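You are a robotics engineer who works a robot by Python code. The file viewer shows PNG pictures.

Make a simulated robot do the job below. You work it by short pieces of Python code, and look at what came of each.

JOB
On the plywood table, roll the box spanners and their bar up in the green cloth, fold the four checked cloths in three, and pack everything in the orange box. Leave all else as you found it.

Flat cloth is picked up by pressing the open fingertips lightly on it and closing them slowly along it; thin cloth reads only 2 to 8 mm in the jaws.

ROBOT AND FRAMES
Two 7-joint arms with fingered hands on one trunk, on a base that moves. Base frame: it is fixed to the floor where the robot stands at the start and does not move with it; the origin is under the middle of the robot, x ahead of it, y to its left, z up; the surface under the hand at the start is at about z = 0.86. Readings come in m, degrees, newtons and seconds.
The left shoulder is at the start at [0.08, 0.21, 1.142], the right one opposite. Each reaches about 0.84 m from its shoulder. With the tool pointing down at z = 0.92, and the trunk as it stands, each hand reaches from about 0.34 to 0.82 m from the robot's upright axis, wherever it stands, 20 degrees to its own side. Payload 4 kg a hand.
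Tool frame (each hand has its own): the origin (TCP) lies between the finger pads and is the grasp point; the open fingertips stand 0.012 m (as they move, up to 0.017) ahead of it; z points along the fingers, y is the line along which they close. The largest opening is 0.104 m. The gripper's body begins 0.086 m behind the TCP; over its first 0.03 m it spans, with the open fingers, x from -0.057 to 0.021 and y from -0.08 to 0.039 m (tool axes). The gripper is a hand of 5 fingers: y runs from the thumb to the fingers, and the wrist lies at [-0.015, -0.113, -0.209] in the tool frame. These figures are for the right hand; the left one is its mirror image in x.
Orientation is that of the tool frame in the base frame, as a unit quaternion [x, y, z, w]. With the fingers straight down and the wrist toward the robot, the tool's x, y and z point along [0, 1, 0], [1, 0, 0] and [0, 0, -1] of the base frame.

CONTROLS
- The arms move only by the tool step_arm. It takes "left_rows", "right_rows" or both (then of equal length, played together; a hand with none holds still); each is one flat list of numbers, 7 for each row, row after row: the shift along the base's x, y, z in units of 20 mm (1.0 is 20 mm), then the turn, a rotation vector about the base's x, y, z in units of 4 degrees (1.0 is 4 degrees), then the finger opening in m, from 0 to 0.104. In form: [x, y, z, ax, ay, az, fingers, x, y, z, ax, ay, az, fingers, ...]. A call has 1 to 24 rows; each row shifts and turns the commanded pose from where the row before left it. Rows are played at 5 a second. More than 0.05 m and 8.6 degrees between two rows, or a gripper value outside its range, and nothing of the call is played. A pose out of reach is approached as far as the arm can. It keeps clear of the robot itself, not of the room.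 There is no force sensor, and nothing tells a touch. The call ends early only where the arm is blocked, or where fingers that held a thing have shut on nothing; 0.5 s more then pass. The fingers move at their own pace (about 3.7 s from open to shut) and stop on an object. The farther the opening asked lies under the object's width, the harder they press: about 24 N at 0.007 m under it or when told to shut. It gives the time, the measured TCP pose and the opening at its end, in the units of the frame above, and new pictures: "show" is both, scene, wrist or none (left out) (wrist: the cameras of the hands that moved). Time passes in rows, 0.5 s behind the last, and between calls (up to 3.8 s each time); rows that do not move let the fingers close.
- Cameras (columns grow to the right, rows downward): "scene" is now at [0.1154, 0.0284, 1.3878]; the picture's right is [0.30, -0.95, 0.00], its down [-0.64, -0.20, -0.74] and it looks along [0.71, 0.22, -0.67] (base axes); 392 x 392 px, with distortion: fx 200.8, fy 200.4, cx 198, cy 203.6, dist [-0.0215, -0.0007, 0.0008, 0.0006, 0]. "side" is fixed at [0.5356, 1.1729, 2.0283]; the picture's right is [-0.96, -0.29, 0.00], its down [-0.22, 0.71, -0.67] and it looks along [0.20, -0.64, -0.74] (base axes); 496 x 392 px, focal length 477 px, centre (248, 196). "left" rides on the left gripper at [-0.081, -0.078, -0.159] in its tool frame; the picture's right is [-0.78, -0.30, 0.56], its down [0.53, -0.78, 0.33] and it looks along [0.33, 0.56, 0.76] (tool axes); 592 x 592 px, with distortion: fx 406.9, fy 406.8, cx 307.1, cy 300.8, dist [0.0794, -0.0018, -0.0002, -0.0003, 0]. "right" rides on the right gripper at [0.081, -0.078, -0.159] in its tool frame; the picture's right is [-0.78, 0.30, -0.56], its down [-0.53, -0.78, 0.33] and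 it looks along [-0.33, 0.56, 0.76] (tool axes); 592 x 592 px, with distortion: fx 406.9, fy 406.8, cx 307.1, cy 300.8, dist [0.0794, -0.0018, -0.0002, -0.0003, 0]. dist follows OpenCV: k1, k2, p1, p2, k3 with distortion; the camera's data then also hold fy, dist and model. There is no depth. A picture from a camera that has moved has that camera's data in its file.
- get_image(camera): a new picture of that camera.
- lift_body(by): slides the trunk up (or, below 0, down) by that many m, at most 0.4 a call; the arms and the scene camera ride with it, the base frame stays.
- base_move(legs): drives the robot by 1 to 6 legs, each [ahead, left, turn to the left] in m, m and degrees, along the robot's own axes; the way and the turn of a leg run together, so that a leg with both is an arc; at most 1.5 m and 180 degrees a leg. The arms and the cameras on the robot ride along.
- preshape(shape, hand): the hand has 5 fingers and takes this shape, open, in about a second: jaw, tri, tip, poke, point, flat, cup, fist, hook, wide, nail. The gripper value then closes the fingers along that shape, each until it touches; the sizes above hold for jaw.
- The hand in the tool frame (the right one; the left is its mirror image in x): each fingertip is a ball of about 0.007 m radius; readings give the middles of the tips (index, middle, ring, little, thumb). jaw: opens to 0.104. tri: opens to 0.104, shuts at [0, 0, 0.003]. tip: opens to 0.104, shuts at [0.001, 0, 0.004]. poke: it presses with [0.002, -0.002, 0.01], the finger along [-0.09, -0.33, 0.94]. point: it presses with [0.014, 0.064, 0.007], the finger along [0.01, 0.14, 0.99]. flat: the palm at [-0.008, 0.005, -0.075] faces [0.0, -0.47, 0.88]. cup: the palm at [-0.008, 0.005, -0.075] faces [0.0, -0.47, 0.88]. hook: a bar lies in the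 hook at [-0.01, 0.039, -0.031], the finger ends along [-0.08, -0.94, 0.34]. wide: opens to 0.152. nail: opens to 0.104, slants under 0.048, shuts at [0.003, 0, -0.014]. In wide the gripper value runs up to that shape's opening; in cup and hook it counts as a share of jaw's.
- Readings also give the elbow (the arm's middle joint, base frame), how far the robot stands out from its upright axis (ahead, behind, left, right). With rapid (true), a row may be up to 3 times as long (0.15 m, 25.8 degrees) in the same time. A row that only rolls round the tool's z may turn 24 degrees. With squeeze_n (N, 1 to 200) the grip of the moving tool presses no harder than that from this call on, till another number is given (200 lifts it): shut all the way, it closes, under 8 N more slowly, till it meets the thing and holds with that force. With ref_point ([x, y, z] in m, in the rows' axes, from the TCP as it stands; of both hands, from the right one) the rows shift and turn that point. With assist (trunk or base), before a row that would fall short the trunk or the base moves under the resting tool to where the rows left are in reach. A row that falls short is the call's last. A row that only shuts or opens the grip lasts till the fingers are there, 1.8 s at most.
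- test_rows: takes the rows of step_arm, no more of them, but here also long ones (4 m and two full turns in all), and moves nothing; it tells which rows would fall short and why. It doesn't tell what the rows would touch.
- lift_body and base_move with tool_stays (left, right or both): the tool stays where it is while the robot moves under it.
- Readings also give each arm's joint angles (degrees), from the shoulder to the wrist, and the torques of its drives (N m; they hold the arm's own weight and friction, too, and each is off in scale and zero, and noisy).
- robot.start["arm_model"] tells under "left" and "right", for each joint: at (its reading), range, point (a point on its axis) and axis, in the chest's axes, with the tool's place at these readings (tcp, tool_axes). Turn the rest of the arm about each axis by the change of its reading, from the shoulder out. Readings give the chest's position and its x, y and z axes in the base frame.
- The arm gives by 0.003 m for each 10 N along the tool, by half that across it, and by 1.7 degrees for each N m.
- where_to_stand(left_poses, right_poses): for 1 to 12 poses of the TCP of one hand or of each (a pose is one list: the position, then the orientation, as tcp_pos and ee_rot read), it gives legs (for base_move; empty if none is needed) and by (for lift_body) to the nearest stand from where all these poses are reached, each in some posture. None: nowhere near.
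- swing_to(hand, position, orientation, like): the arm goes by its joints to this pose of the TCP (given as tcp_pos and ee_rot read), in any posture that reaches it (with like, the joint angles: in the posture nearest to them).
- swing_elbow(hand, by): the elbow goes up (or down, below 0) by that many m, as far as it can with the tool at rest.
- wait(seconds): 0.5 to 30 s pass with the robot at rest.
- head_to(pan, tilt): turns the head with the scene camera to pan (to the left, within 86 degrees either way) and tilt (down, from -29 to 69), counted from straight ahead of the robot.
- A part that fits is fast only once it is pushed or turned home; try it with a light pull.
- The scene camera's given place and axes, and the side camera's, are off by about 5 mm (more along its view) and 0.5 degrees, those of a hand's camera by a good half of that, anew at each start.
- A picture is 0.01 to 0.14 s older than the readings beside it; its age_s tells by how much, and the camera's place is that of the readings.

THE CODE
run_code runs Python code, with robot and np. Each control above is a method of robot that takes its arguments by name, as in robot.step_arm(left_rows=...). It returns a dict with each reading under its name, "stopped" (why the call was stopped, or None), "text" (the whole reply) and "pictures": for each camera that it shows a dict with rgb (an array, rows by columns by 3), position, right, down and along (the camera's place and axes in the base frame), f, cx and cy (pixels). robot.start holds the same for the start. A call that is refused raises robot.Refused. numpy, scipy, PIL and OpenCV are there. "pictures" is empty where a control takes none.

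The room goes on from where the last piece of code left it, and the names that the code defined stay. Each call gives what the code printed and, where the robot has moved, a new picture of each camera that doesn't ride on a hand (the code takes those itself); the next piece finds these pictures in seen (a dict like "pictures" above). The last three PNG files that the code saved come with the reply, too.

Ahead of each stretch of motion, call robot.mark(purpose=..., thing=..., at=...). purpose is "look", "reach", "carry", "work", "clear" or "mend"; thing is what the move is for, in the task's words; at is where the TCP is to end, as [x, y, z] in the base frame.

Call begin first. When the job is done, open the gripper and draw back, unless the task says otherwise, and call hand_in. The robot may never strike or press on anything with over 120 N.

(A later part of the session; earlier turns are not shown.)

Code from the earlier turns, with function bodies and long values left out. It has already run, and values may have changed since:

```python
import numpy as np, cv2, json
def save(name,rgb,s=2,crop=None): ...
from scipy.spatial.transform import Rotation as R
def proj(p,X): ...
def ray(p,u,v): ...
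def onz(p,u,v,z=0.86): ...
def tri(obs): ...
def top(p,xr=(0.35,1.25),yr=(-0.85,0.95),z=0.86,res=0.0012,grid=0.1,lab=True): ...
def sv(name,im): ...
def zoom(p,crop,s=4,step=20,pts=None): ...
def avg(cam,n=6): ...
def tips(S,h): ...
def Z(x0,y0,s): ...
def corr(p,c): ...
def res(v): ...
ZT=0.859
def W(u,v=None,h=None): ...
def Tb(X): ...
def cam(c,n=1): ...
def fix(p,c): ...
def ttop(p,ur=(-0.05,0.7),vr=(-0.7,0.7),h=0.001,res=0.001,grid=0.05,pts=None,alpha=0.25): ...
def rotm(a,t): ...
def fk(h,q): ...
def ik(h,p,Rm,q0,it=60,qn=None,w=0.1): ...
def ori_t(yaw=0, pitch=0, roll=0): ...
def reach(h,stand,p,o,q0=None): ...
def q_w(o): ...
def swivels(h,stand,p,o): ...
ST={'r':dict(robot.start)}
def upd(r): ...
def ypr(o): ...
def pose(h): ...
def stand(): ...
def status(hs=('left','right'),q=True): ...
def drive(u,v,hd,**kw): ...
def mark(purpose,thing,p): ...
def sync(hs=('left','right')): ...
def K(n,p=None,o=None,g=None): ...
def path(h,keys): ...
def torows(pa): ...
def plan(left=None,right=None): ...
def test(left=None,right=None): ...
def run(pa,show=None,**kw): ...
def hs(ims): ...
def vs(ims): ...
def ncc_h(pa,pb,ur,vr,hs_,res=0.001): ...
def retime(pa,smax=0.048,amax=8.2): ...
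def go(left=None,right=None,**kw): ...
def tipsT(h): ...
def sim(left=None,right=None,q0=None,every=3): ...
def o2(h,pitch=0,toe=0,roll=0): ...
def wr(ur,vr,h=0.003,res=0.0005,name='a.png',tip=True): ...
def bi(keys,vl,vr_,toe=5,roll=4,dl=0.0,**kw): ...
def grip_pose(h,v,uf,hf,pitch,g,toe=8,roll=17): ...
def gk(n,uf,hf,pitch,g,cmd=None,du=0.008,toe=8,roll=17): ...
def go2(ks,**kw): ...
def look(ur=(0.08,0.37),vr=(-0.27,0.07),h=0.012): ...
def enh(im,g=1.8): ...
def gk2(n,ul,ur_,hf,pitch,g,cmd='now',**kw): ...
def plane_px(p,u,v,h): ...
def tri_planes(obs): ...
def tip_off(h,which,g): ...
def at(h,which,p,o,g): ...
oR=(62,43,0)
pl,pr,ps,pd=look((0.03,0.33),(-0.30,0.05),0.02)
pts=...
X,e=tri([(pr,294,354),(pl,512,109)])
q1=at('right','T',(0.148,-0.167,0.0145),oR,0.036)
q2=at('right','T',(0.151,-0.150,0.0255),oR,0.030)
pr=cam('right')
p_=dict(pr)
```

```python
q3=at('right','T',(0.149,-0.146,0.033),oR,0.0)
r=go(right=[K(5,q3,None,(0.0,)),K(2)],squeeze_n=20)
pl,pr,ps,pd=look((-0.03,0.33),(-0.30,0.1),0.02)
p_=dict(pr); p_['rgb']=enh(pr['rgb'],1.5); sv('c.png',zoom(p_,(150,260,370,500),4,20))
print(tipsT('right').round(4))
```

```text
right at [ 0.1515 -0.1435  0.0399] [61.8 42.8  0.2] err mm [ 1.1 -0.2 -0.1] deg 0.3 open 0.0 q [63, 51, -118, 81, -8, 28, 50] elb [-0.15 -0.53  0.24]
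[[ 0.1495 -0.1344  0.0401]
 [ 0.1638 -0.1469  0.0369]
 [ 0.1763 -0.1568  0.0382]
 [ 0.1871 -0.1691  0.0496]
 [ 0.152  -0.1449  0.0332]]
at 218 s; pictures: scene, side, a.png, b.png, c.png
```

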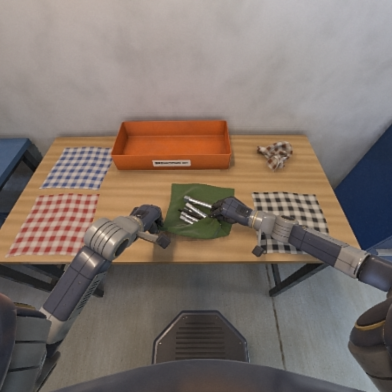

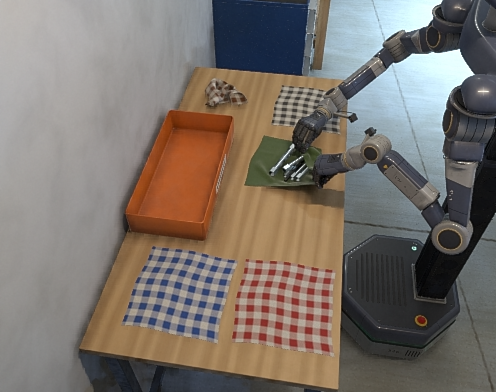

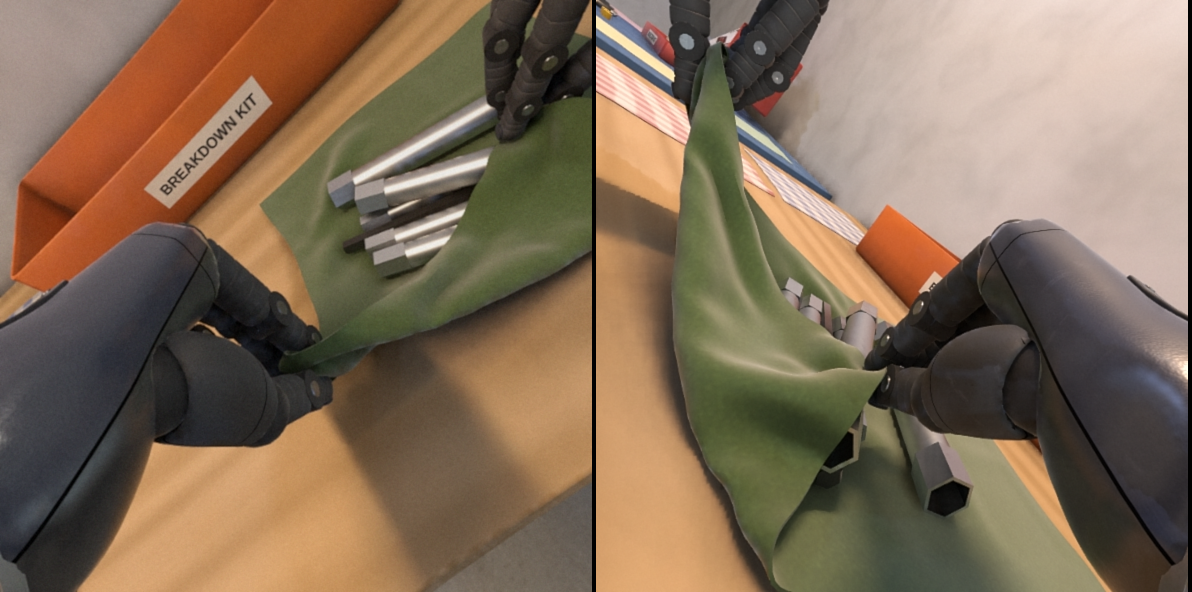

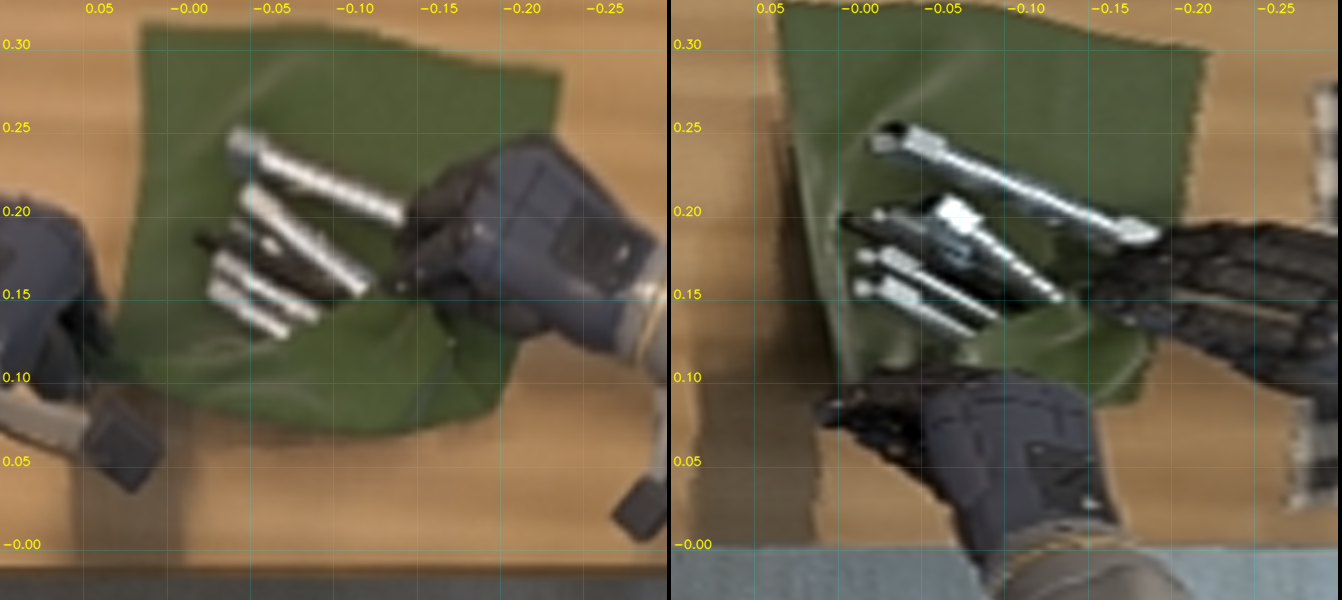

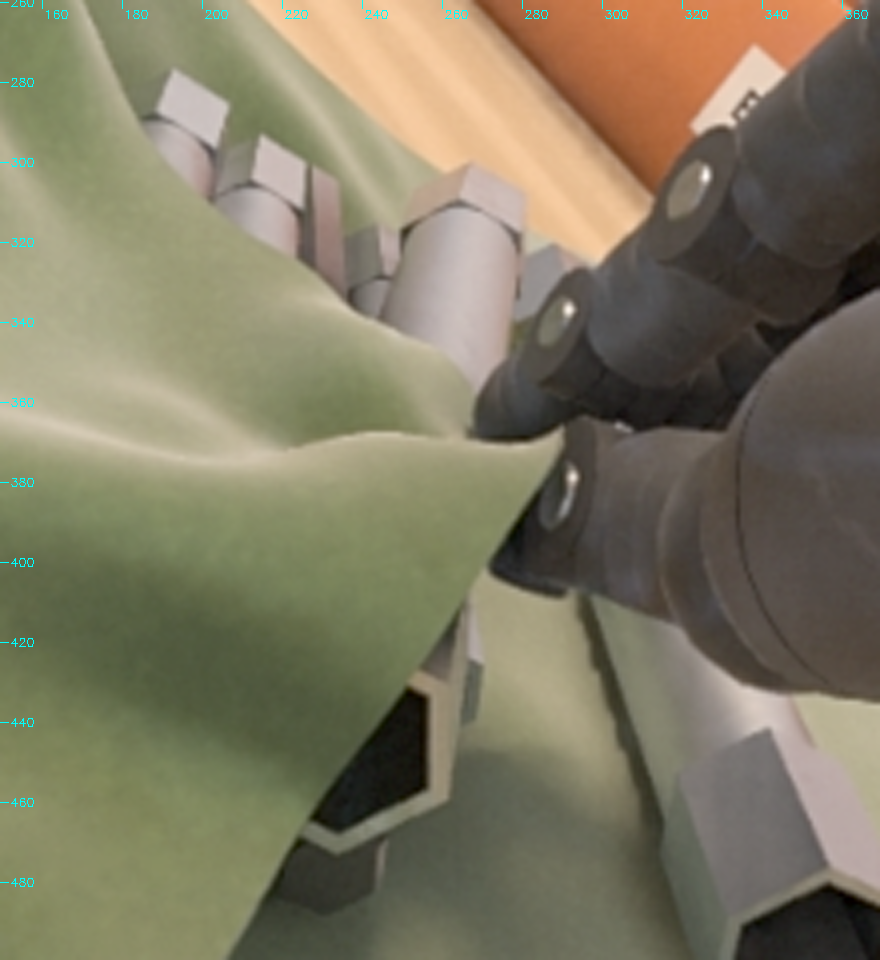

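```python
kr=[K(3,(0.145,-0.160,0.075),'X'),K(6,(0.130,-0.187,0.128),(62,20,0))]
kl=[K(3),K(6,(0.09,0.032,0.098),(-12,5,-3))]
test(kl,kr)
mark('mend','green cloth',(0.13,-0.187,0.128))
r=go(kl,kr,squeeze_n=20)
pl,pr,ps,pd=look((-0.03,0.36),(-0.30,0.1),0.012)
```

```text
left rows 9 max step 0.004 0.0
right rows 9 max step 0.015 3.4
every row is in reach
left fingertips at the last pose, as now bent (base frame): [[0.633, 0.101, 0.953], [0.63, 0.118, 0.953], [0.629, 0.136, 0.955], [0.632, 0.151, 0.968], [0.623, 0.109, 0.953]]
right fingertips at the last pose, as now bent (base frame): [[0.693, -0.095, 0.984], [0.709, -0.106, 0.983], [0.723, -0.113, 0.986], [0.736, -0.12, 0.999], [0.697, -0.106, 0.981]]
left at [0.0912 0.0313 0.0975] [-12.2   5.   -3.1] err mm [ 1.2 -0.7 -0.5] deg 0.2 open 0.0 q [82, 25, -104, 124, 14, -74, 23] elb [-0.25  0.25  0.16]
right at [ 0.13   -0.187   0.1279] [61.9 19.7  0.3] err mm [ 0.   0.  -0.1] deg 0.4 open 0.0 q [54, 94, -125, 105, 3, 9, 76] elb [-0.08 -0.56  0.46]
at 220 s; pictures: scene, side, a.png, b.png
```

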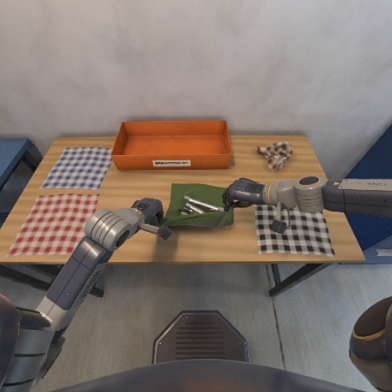

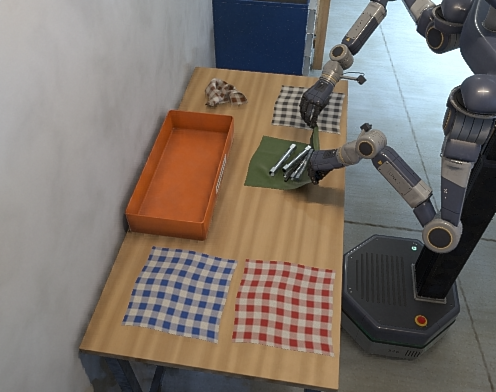

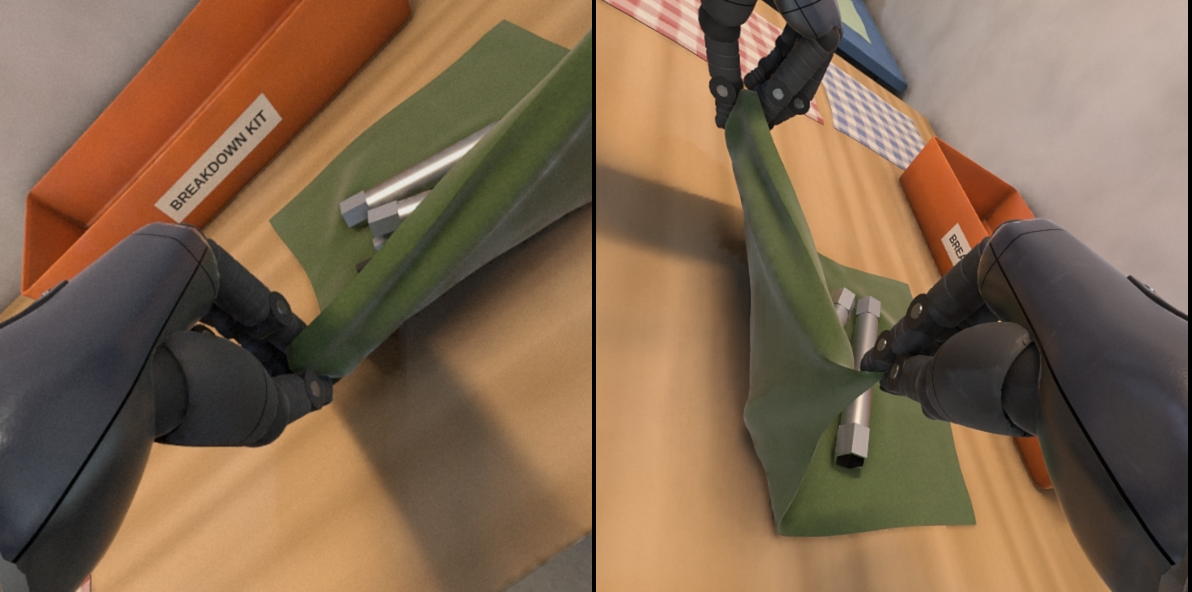

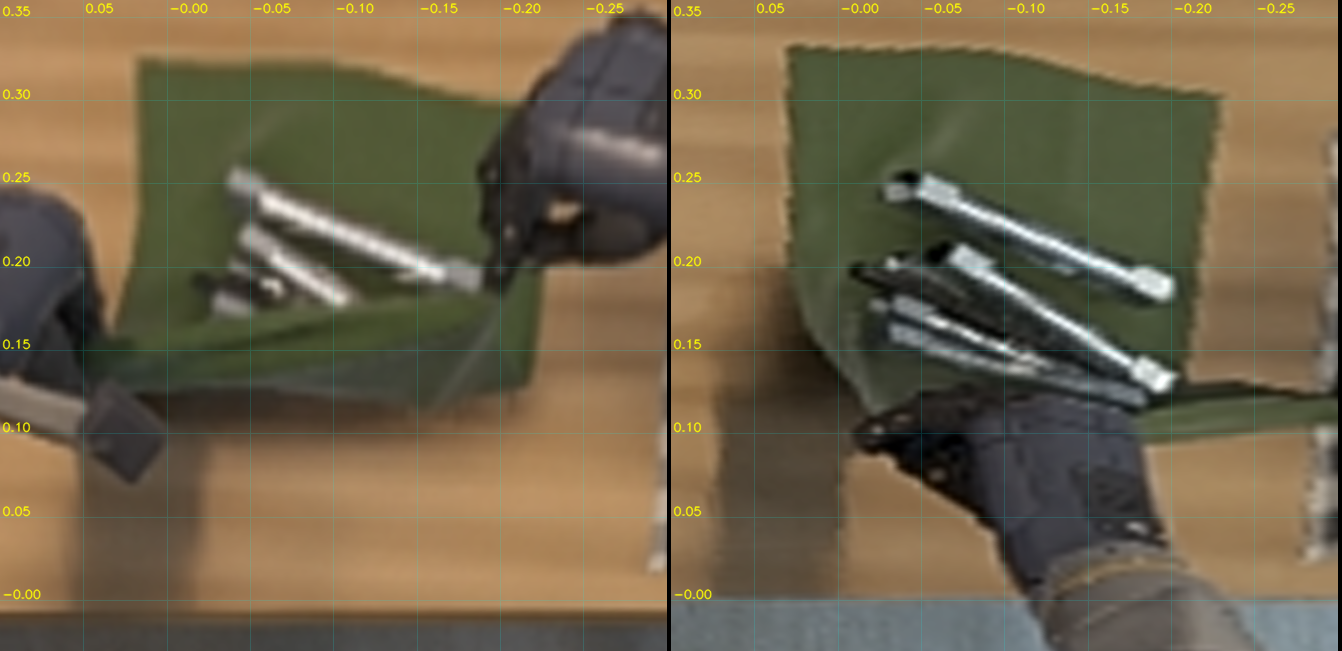

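```python
kr=[K(4,(0.05,-0.186,0.113),'X'),K(3,(-0.002,-0.185,0.062),'X'),K(2,(-0.016,-0.184,0.028),(62,28,0))]
kl=[K(4,(0.06,0.034,0.08),'X'),K(3,(0.035,0.036,0.048),'X'),K(2,(0.027,0.037,0.027),(-20,0,-3))]
test(kl,kr); sim(kl,kr,every=3)
print(robot.start['arm_model']['left'].keys() if isinstance(robot.start['arm_model']['left'],dict) else '')
print([j['range'] for j in robot.start['arm_model']['left']['joints']] if 'joints' in robot.start['arm_model']['left'] else robot.start['arm_model']['left'])
```

```text
left rows 9 max step 0.014 1.4
right rows 9 max step 0.026 1.2
every row is in reach
left fingertips at the last pose, as now bent (base frame): [[0.568, 0.097, 0.881], [0.568, 0.114, 0.882], [0.57, 0.132, 0.884], [0.576, 0.146, 0.896], [0.56, 0.106, 0.883]]
right fingertips at the last pose, as now bent (base frame): [[0.545, -0.113, 0.884], [0.563, -0.117, 0.882], [0.578, -0.13, 0.885], [0.591, -0.138, 0.898], [0.556, -0.117, 0.886]]
left 0 [0.09 0.03 0.1 ] [  82   25 -104  123   14  -74   23] e 0.000 elb [-0.25  0.24  0.16] wr [-0.03  0.08  0.3 ]
left 3 [0.07 0.03 0.09] [  89   29 -113  125   16  -71   23] e 0.000 elb [-0.26  0.26  0.17] wr [-0.05  0.09  0.29]
left 6 [0.04 0.04 0.06] [  96   35 -123  125   17  -65   24] e 0.000 elb [-0.28  0.29  0.19] wr [-0.06  0.1   0.26]
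left 9 [0.03 0.04 0.03] [  99   38 -131  122   17  -58   24] e 0.000 elb [-0.29  0.3   0.2 ] wr [-0.07  0.1   0.24]
right 0 [ 0.13 -0.19  0.13] [  53   94 -125  104    3    9   76] e 0.000 elb [-0.08 -0.56  0.45] wr [ 0.06 -0.35  0.29]
right 3 [ 0.07 -0.19  0.12] [  63   87 -127  114   -2    4   70] e 0.000 elb [-0.12 -0.58  0.42] wr [-0.   -0.36  0.27]
right 6 [ 0.01 -0.19  0.08] [  77   74 -136  117  -11    4   59] e 0.000 elb [-0.19 -0.6   0.36] wr [-0.06 -0.36  0.22]
right 9 [-0.02 -0.18  0.03] [  88   63 -145  111  -18   10   51] e 0.000 elb [-0.25 -0.58  0.3 ] wr [-0.1  -0.37  0.16]
dict_keys(['at', 'range', 'point', 'axis', 'slides', 'tcp', 'tool_axes'])
{'at': [79.37, 75.9, -49.57, 106.32, 73.49, -96.78, 14.71], 'range': [[-107.0, 107.0], [-66.0, 124.0], [-147.0, 147.0], [2.0, 147.0], [-164.0, 164.0], [-115.0, 115.0], [-172.0, 172.0]], 'point': [[0.0775, 0.2077, 0.0707], [0.0776, 0.2078, 0.0007], [0.0937, 0.2936, -0.0211], [0.1159, 0.4936, -0.0844], [0.1747, 0.4508, -0.0187], [0.3164, 0.3988, 0.1186], [0.3587, 0.3991, 0.0628]], 'axis': [[-0.0021, -0.0019, 1.0], [0.9829, -0.1844, 0.0017], [-0.1793, -0.9537, 0.2414], [0.6047, -0.3004, -0.7376], [-0.6944, 0.2548, -0.673], [-0.2022, -0.9666, -0.1574], [-0.6038, -0.0035, 0.7971]], 'slides': [False, False, False, False, False, False, False], 'tcp': [0.4304, 0.3847, -0.0904], 'tool_axes': [[-0.0002, 1.0, 0.0042], [1.0, 0.0002, 0.0025], [0.0025, 0.0042, -1.0]]}
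at 220 s; pictures: scene, side
```

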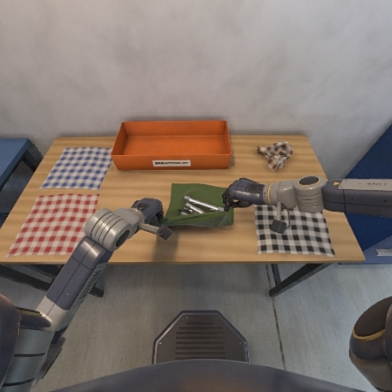

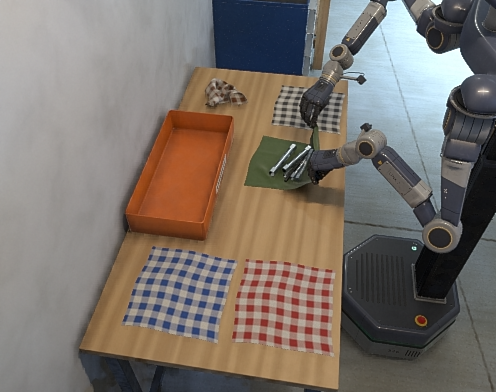

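```python
kr=[K(4,(0.05,-0.186,0.113),'X'),K(3,(-0.002,-0.185,0.062),'X'),K(2,(-0.016,-0.184,0.028),(55,24,0))]
kl=[K(4,(0.06,0.034,0.08),'X'),K(3,(0.035,0.036,0.048),'X'),K(2,(0.027,0.037,0.027),(-16,2,-3))]
mark('mend','green cloth',(-0.016,-0.184,0.028))
r=go(kl,kr,squeeze_n=20)
pl,pr,ps,pd=look((-0.06,0.36),(-0.30,0.1),0.012)
```

```text
left at [0.0282 0.037  0.0267] [-16.1   2.1  -2.9] err mm [ 1.2  0.  -0.3] deg 0.2 open 0.0 q [90, 46, -133, 123, 7, -56, 45] elb [-0.26  0.34  0.23]
right at [-0.0158 -0.1838  0.0273] [55.  24.  -0.1] err mm [ 0.2  0.2 -0.7] deg 0.1 open 0.0 q [95, 59, -147, 116, -111, 5, 141] elb [-0.28 -0.57  0.29]
at 225 s; pictures: scene, side, a.png, b.png
```

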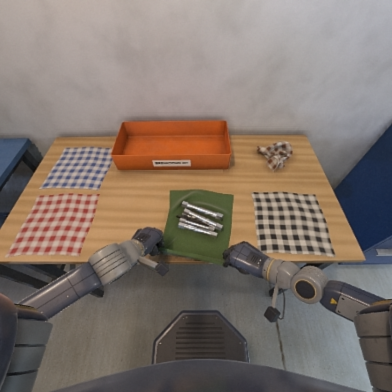

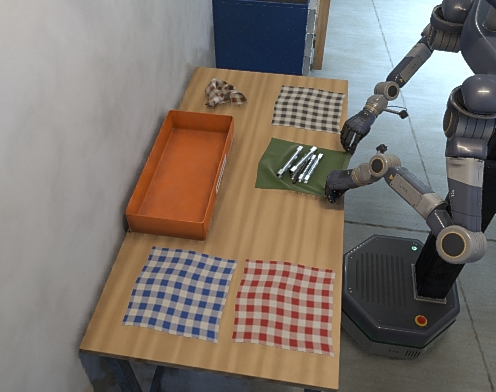

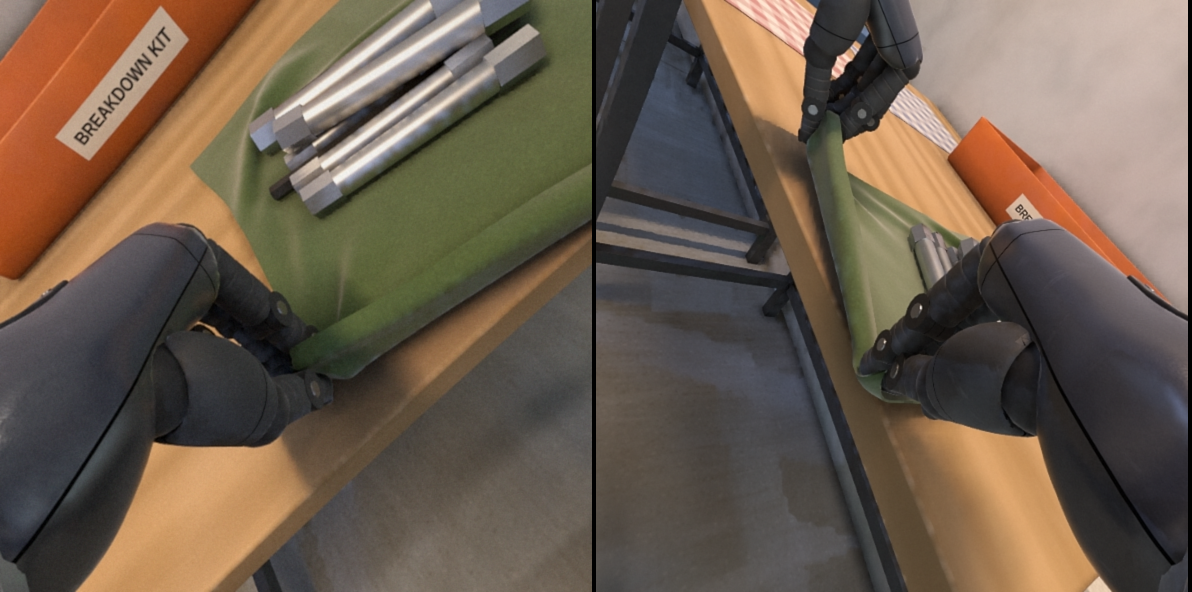

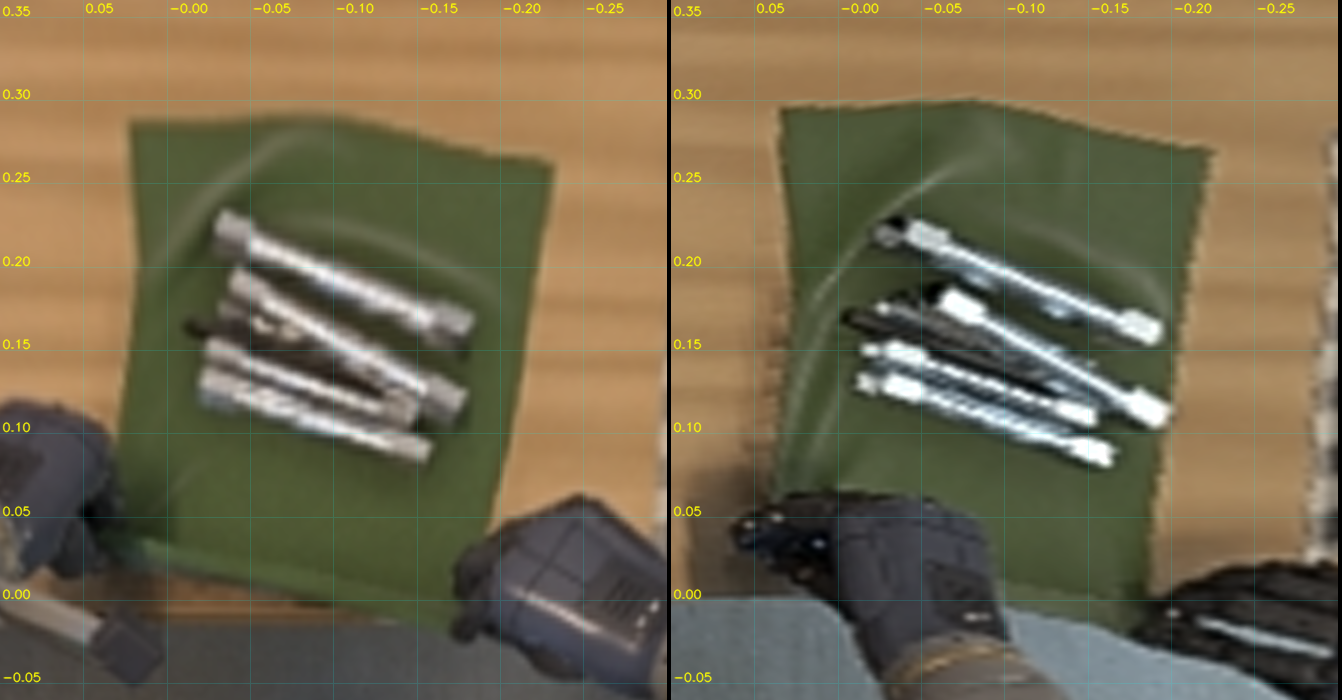

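```python
p_=dict(pl); p_['rgb']=enh(pl['rgb'],1.5); a=zoom(p_,(250,140,592,420),3,20)
p_=dict(pr); p_['rgb']=enh(pr['rgb'],1.5); b=zoom(p_,(180,80,360,430),3,20)
sv('a.png',hs([a,b]))
sv('b.png',enh(ttop(pl,(-0.05,0.2),(-0.22,0.08),0.012,0.0003,0.025,alpha=0.2),1.4))
```

```text
at 225 s; pictures: a.png, b.png
```

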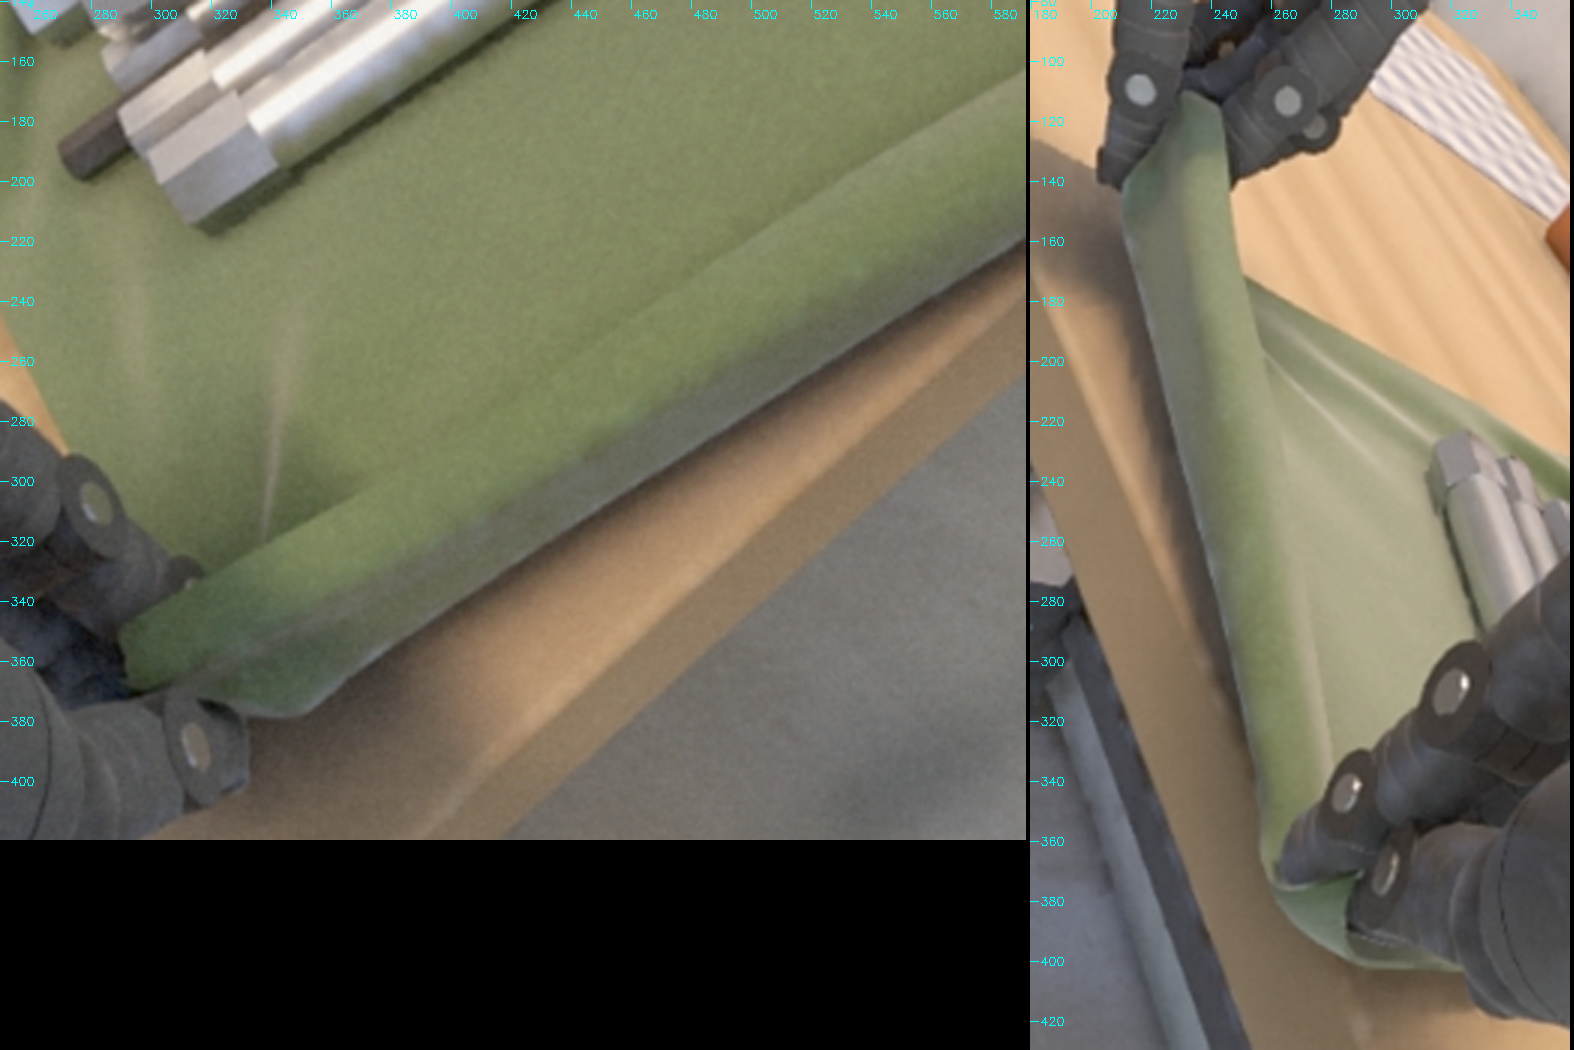

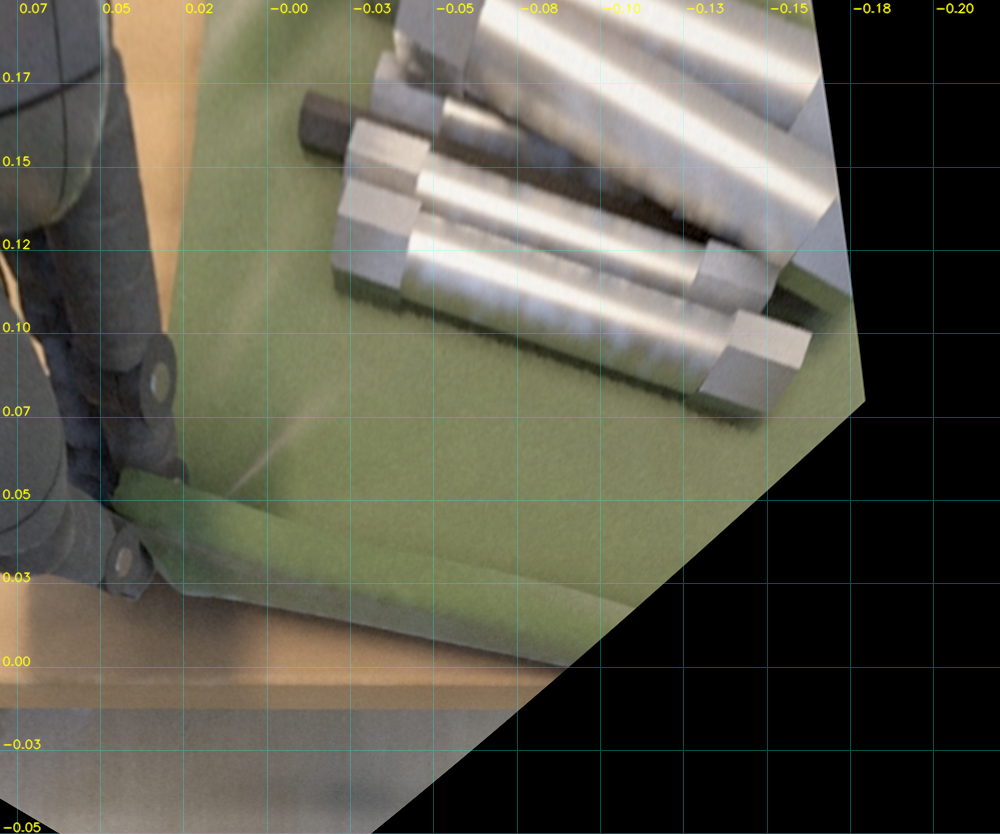

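```python
kl=[K(4,(-0.017,0.040,0.018),(-20,2,-3)),K(5,None,None,0.03)]
kr=[K(4,(-0.019,-0.184,0.020),(55,24,0)),K(5,None,None,0.03)]
test(kl,kr); sim(kl,kr,every=4)
```

```text
left rows 9 max step 0.014 1.3
right rows 9 max step 0.003 0.0
every row is in reach
left fingertips at the last pose, as now bent (base frame): [[0.524, 0.094, 0.872], [0.524, 0.111, 0.873], [0.526, 0.129, 0.875], [0.532, 0.143, 0.887], [0.516, 0.103, 0.873]]
right fingertips at the last pose, as now bent (base frame): [[0.543, -0.113, 0.876], [0.561, -0.118, 0.874], [0.574, -0.133, 0.877], [0.586, -0.142, 0.891], [0.553, -0.118, 0.878]]
left 0 [0.03 0.04 0.03] [  90   47 -133  122    8  -55   45] e 0.000 elb [-0.26  0.34  0.23] wr [-0.08  0.1   0.23]
left 4 [-0.02  0.04  0.02] [  97   52 -145  126    2  -48   47] e 0.000 elb [-0.29  0.35  0.25] wr [-0.12  0.11  0.22]
left 8 [-0.02  0.04  0.02] [  97   52 -145  126    2  -48   47] e 0.000 elb [-0.29  0.35  0.25] wr [-0.12  0.11  0.22]
left 9 [-0.02  0.04  0.02] [  97   52 -145  126    2  -48   47] e 0.000 elb [-0.29  0.35  0.25] wr [-0.12  0.11  0.22]
right 0 [-0.02 -0.18  0.03] [  96   58 -145  116 -112    6  141] e 0.010 elb [-0.28 -0.57  0.28] wr [-0.11 -0.35  0.18]
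right 4 [-0.02 -0.18  0.02] [  95   58 -145  114 -109    4  138] e 0.024 elb [-0.28 -0.57  0.28] wr [-0.11 -0.35  0.17]
right 8 [-0.02 -0.18  0.02] [  96   58 -145  114 -107    5  136] e 0.024 elb [-0.28 -0.57  0.28] wr [-0.11 -0.35  0.17]
right 9 [-0.02 -0.18  0.02] [  96   58 -145  114 -106    5  135] e 0.023 elb [-0.28 -0.57  0.28] wr [-0.11 -0.35  0.17]
at 225 s; pictures: scene, side
```

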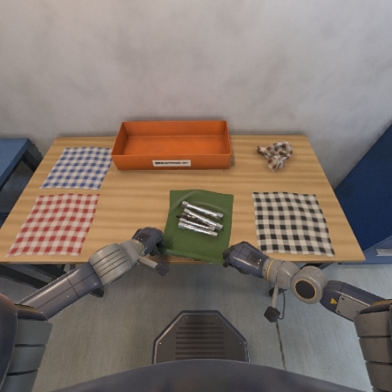

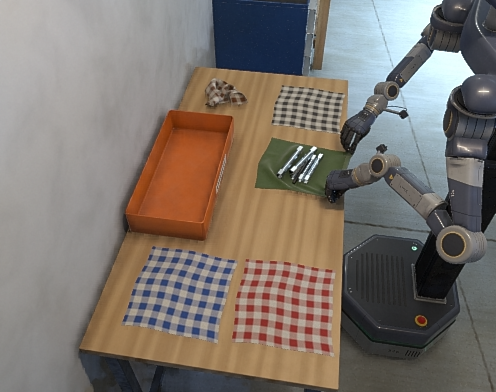

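```python
kl=[K(4,(-0.016,0.040,0.019),(-20,2,-3)),K(6,None,None,0.034)]
kr=[K(4),K(6,None,None,0.034)]
mark('mend','green cloth',(-0.016,0.04,0.019))
r=go(kl,kr)
pl,pr,ps,pd=look((-0.06,0.36),(-0.30,0.1),0.012)
```

```text
left at [-0.0147  0.0402  0.0185] [-20.1   2.1  -2.9] err mm [ 1.3  0.2 -0.5] deg 0.2 open 0.0325 q [91, 55, -144, 126, 0, -49, 55] elb [-0.26  0.37  0.27]
right at [-0.0158 -0.1836  0.0278] [55.1 23.9 -0.1] err mm [ 0.2  0.4 -0.2] deg 0.2 open 0.032 q [96, 59, -146, 116, -112, 5, 141] elb [-0.28 -0.57  0.28]
at 229 s; pictures: scene, side, a.png, b.png
```

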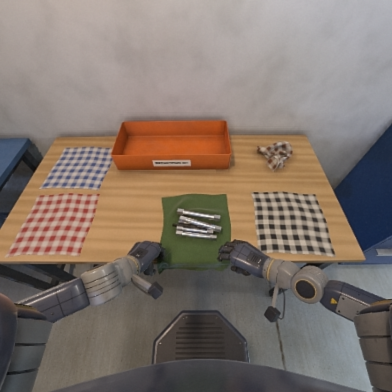

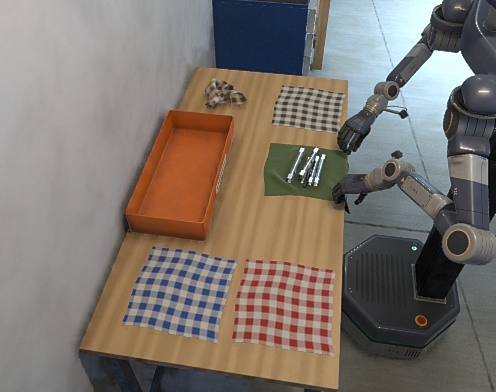

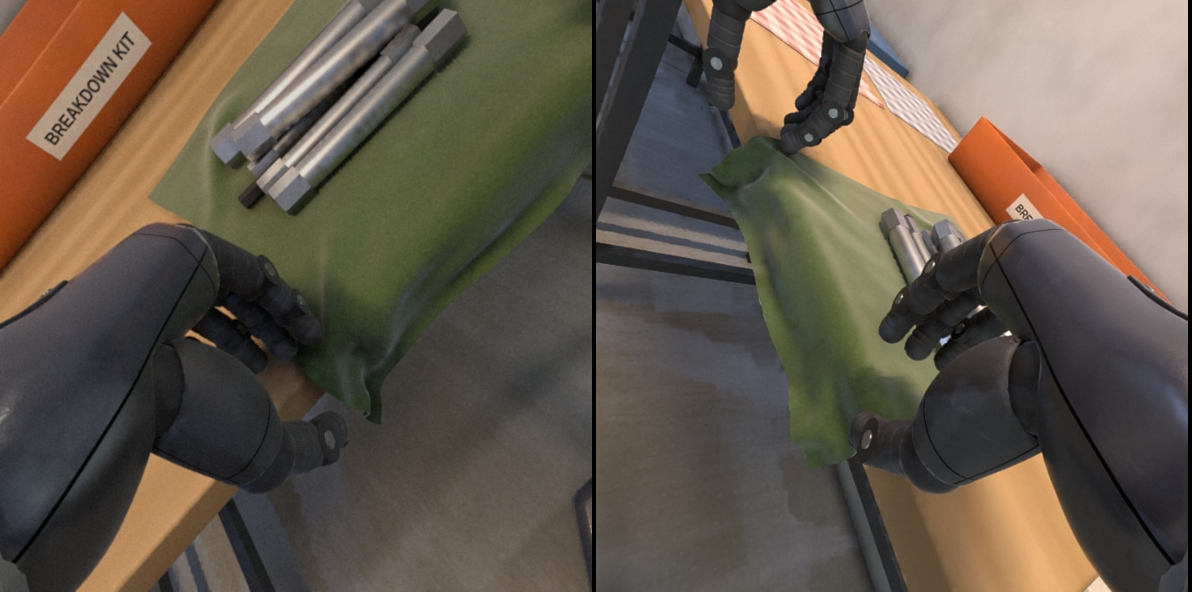

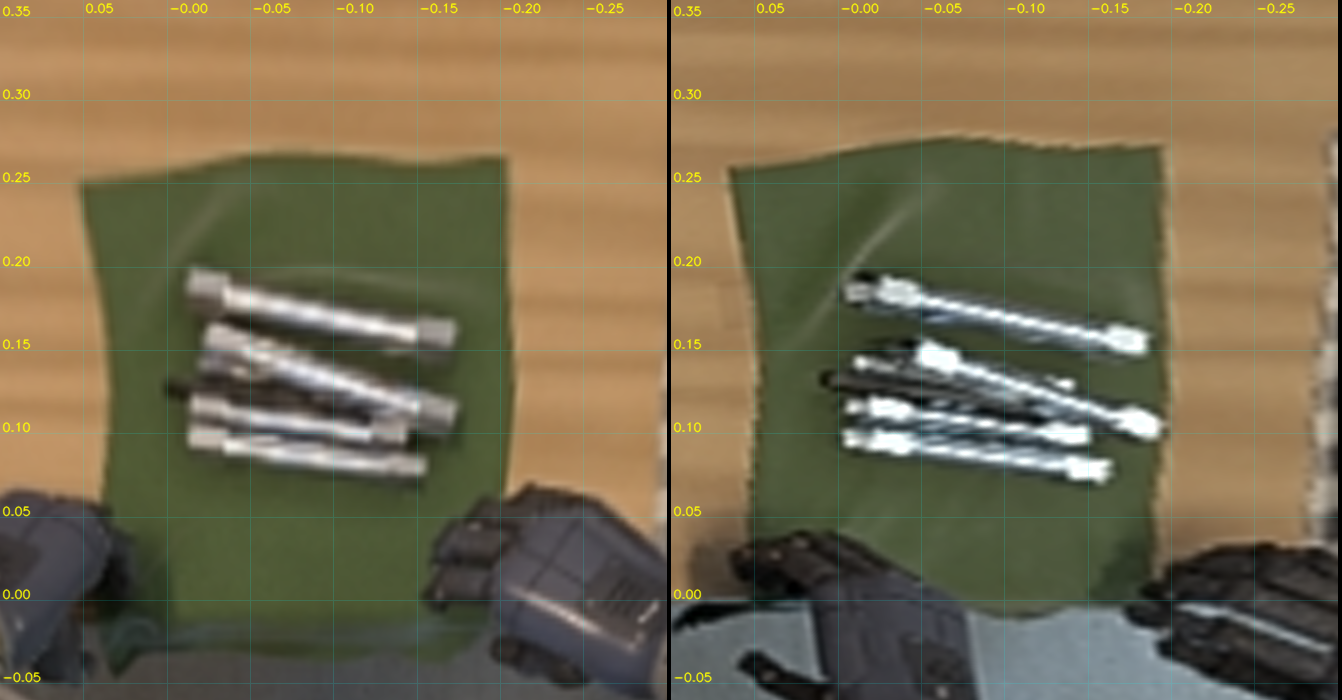

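```python
oL=o2('left',2,8,4); oR=o2('right',2,8,4); print(oL,oR)
kl=[K(4,(0.0,0.045,0.07),'X',0.046),K(5,(0.11,0.035,0.095),'X'),K(8,(0.218,0.022,0.06),oL)]
kr=[K(4,(0.012,-0.19,0.075),(62,26,0),0.046),K(5,(0.11,-0.19,0.10),(55,20,0)),K(8,(0.232,-0.182,0.06),oR)]
test(kl,kr); sim(kl,kr,every=2)
```

```text
[-8.00481317  1.98052834 -3.72154288] [8.00481317 1.98052834 3.72154288]
left rows 17 max step 0.026 1.0
right rows 17 max step 0.022 8.0
right hand would fall short: row 15, 16, 17 (row 15: joint 5, 7 at its end (1 is at the shoulder); short by 0.015 m and 7.0 degrees; another posture of the arm reaches the last pose; with assist the robot looks for a place from which the rows are in reach)
left fingertips at the last pose, as now bent (base frame): [[0.78, 0.11, 0.916], [0.78, 0.127, 0.915], [0.78, 0.144, 0.918], [0.783, 0.16, 0.929], [0.731, 0.116, 0.915]]
right fingertips at the last pose, as now bent (base frame): [[0.819, -0.071, 0.916], [0.823, -0.088, 0.915], [0.828, -0.104, 0.918], [0.834, -0.119, 0.929], [0.773, -0.091, 0.915]]
left 0 [-0.02  0.04  0.02] [  91   56 -144  126    0  -48   55] e 0.000 elb [-0.26  0.37  0.27] wr [-0.12  0.11  0.22]
left 2 [-0.01  0.04  0.04] [  89   58 -140  129    5  -52   54] e 0.000 elb [-0.25  0.37  0.28] wr [-0.12  0.11  0.25]
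left 4 [0.   0.04 0.07] [  86   59 -132  133   11  -56   53] e 0.000 elb [-0.24  0.38  0.28] wr [-0.11  0.11  0.27]
left 6 [0.04 0.04 0.08] [  78   58 -121  129   20  -61   52] e 0.000 elb [-0.21  0.37  0.27] wr [-0.07  0.1   0.29]
left 8 [0.09 0.04 0.09] [  68   58 -109  122   27  -63   50] e 0.000 elb [-0.17  0.36  0.27] wr [-0.02  0.09  0.3 ]
left 10 [0.13 0.03 0.09] [  61   58 -102  115   30  -64   50] e 0.000 elb [-0.14  0.34  0.27] wr [0.01 0.09 0.3 ]
left 12 [0.16 0.03 0.08] [ 55  57 -99 107  30 -62  50] e 0.000 elb [-0.12  0.33  0.26] wr [0.05 0.08 0.29]
left 14 [0.19 0.03 0.07] [ 50  57 -96 100  30 -60  50] e 0.000 elb [-0.1   0.32  0.26] wr [0.08 0.07 0.28]
left 16 [0.21 0.02 0.06] [ 46  57 -94  94  31 -58  50] e 0.000 elb [-0.09  0.31  0.26] wr [0.1  0.07 0.27]
left 17 [0.22 0.02 0.06] [ 45  57 -94  93  31 -58  50] e 0.000 elb [-0.08  0.3   0.26] wr [0.1  0.07 0.26]
right 0 [-0.02 -0.18  0.03] [  96   58 -145  116 -112    6  141] e 0.010 elb [-0.28 -0.57  0.28] wr [-0.11 -0.35  0.18]
right 2 [-0.01 -0.19  0.05] [  80   70 -144  116 -102   -5  144] e 0.000 elb [-0.2  -0.6   0.34] wr [-0.09 -0.36  0.19]
right 4 [ 0.01 -0.19  0.08] [  66   84 -145  116 -105  -17  161] e 0.000 elb [-0.13 -0.59  0.41] wr [-0.07 -0.37  0.21]
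right 6 [ 0.05 -0.19  0.09] [  63   86 -138  115 -100  -11  163] e 0.000 elb [-0.12 -0.58  0.41] wr [-0.03 -0.36  0.23]
right 8 [ 0.09 -0.19  0.1 ] [  57   89 -132  111  -79   -8  151] e 0.000 elb [-0.09 -0.57  0.43] wr [ 0.   -0.35  0.25]
right 10 [ 0.13 -0.19  0.1 ] [  43   99 -138  108  -57  -17  148] e 0.000 elb [-0.04 -0.52  0.48] wr [ 0.03 -0.33  0.26]
right 12 [ 0.16 -0.19  0.09] [  28  105 -145  104  -27  -24  144] e 0.004 elb [ 0.   -0.46  0.52] wr [ 0.05 -0.3   0.27]
right 14 [ 0.2  -0.18  0.07] [  20  105 -145   98    8  -25  130] e 0.007 elb [ 0.02 -0.42  0.52] wr [ 0.08 -0.26  0.27]
right 16 [ 0.23 -0.18  0.06] [  14  103 -145   90   32  -27  119] e 0.001 elb [ 0.03 -0.39  0.51] wr [ 0.11 -0.23  0.26]
right 17 [ 0.23 -0.18  0.06] [  13  103 -145   88   39  -27  116] e 0.000 elb [ 0.03 -0.39  0.51] wr [ 0.12 -0.23  0.26]
at 229 s; pictures: scene, side
```

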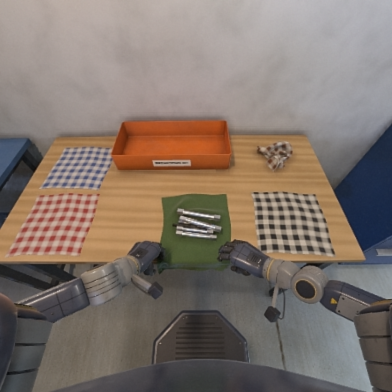

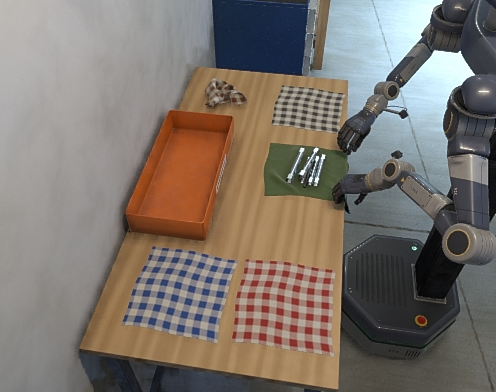

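```python
def fkT(h,q,st=None):
    su,sv_,sy,lift=stand() if st is None else st
    Rb=R.from_euler('z',sy,degrees=True); c=np.array([su,sv_,1.142+lift-ZT])
    x,Rc,pts,axs=fk(h,np.array(q,float))
    return Rb.apply(x)+c,Rb*R.from_matrix(Rc),Rb.apply(pts)+c
def ikT(h,p,o,q0,st=None,**kw):
    su,sv_,sy,lift=stand() if st is None else st
    Rb=R.from_euler('z',sy,degrees=True).inv(); c=np.array([su,sv_,1.142+lift-ZT])
    return ik(h,Rb.apply(np.array(p)-c),(Rb*ori_t(*o)).as_matrix(),q0,**kw)
q0=np.array(ST['r']['right_joint angles'],float)
qT,e,_=ikT('right',(0.232,-0.182,0.06),oR,[45,55,-94,93,25,-60,55]); print(qT.round(),e)
for s in np.linspace(0,1,11):
    p,o,pts=fkT('right',q0+(qT-q0)*s); print(round(s,1),p.round(3),ypr(o).round(0),(q0+(qT-q0)*s).round())
```

```text
[ 36.  57. -91.  88.  29. -60.  54.] 1.2629821267825574e-07
0.0 [-0.017 -0.186  0.029] [55. 24. -0.] [  96.   59. -146.  116. -112.    5.  141.]
0.1 [ 0.033 -0.186  0.049] [52. 30. -2.] [  90.   59. -141.  113.  -97.   -1.  132.]
0.2 [ 0.084 -0.191  0.069] [47. 35. -3.] [  84.   59. -135.  110.  -83.   -8.  124.]
0.3 [ 0.135 -0.2    0.087] [40. 38. -4.] [  78.   59. -130.  107.  -69.  -14.  115.]
0.4 [ 0.18  -0.212  0.102] [33. 40. -4.] [  72.   58. -124.  105.  -55.  -21.  106.]
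0.5 [ 0.219 -0.225  0.109] [25. 39. -3.] [  66.   58. -119.  102.  -41.  -27.   97.]
0.6 [ 0.247 -0.234  0.109] [17. 36. -2.] [  60.   58. -113.   99.  -27.  -34.   89.]
0.7 [ 0.264 -0.237  0.101] [11. 31. -0.] [  54.   58. -107.   96.  -13.  -40.   80.]
0.8 [ 0.267 -0.23   0.087] [ 7. 23.  1.] [  48.   57. -102.   94.    1.  -47.   71.]
0.9 [ 0.257 -0.212  0.072] [ 6. 13.  2.] [ 42.  57. -96.  91.  15. -53.  62.]
1.0 [ 0.232 -0.182  0.06 ] [8. 2. 4.] [ 36.  57. -91.  88.  29. -60.  54.]
at 229 s; pictures: none, as the robot has not moved
```

```python
kr=[]
for s in [0.05,0.12,0.2,0.3,0.4,0.5,0.6,0.7,0.8,0.9,1.0]:
    p,o,pts=fkT('right',q0+(qT-q0)*s); p=p+[0,0,0.012*np.sin(np.pi*min(1,s*2.5))**0.5 if s<0.39 else 0]
    kr.append(K(2 if s>0.65 or s<0.25 else 1,p,ypr(o),0.046))
print(sum(k[0] for k in kr))
kl=[K(4,(0.0,0.045,0.065),'X',0.046),K(6,(0.11,0.035,0.085),'X'),K(8,(0.218,0.022,0.06),oL)]
pa=retime(plan(kl,kr)); rw={h:torows(p) for h,p in pa.items()}
t=robot.test_rows(**{h+'_rows':[float(x) for x in rw[h].ravel()] for h in rw}); print(len(rw['left']),t['text'][:400])
if t['text'].startswith('every'):
    mark('reach','green cloth',(0.232,-0.182,0.06))
    r=go(kl,kr)
    pl,pr=wr((0.12,0.32),(-0.25,0.1))
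```

```text
18
19 right hand would fall short: row 12, 13, 14, 15, 17 (row 12: joint 5, 7 at its end (1 is at the shoulder); short by 0.006 m and 3.0 degrees; another posture of the arm reaches the last pose; with assist the robot looks for a place from which the rows are in reach)
left fingertips at the last pose, as now bent (base frame): [[0.78, 0.11, 0.916], [0.78, 0.127, 0.915], [0.78, 0.144, 0.917], [0.783, 0
at 229 s; pictures: scene, side
```

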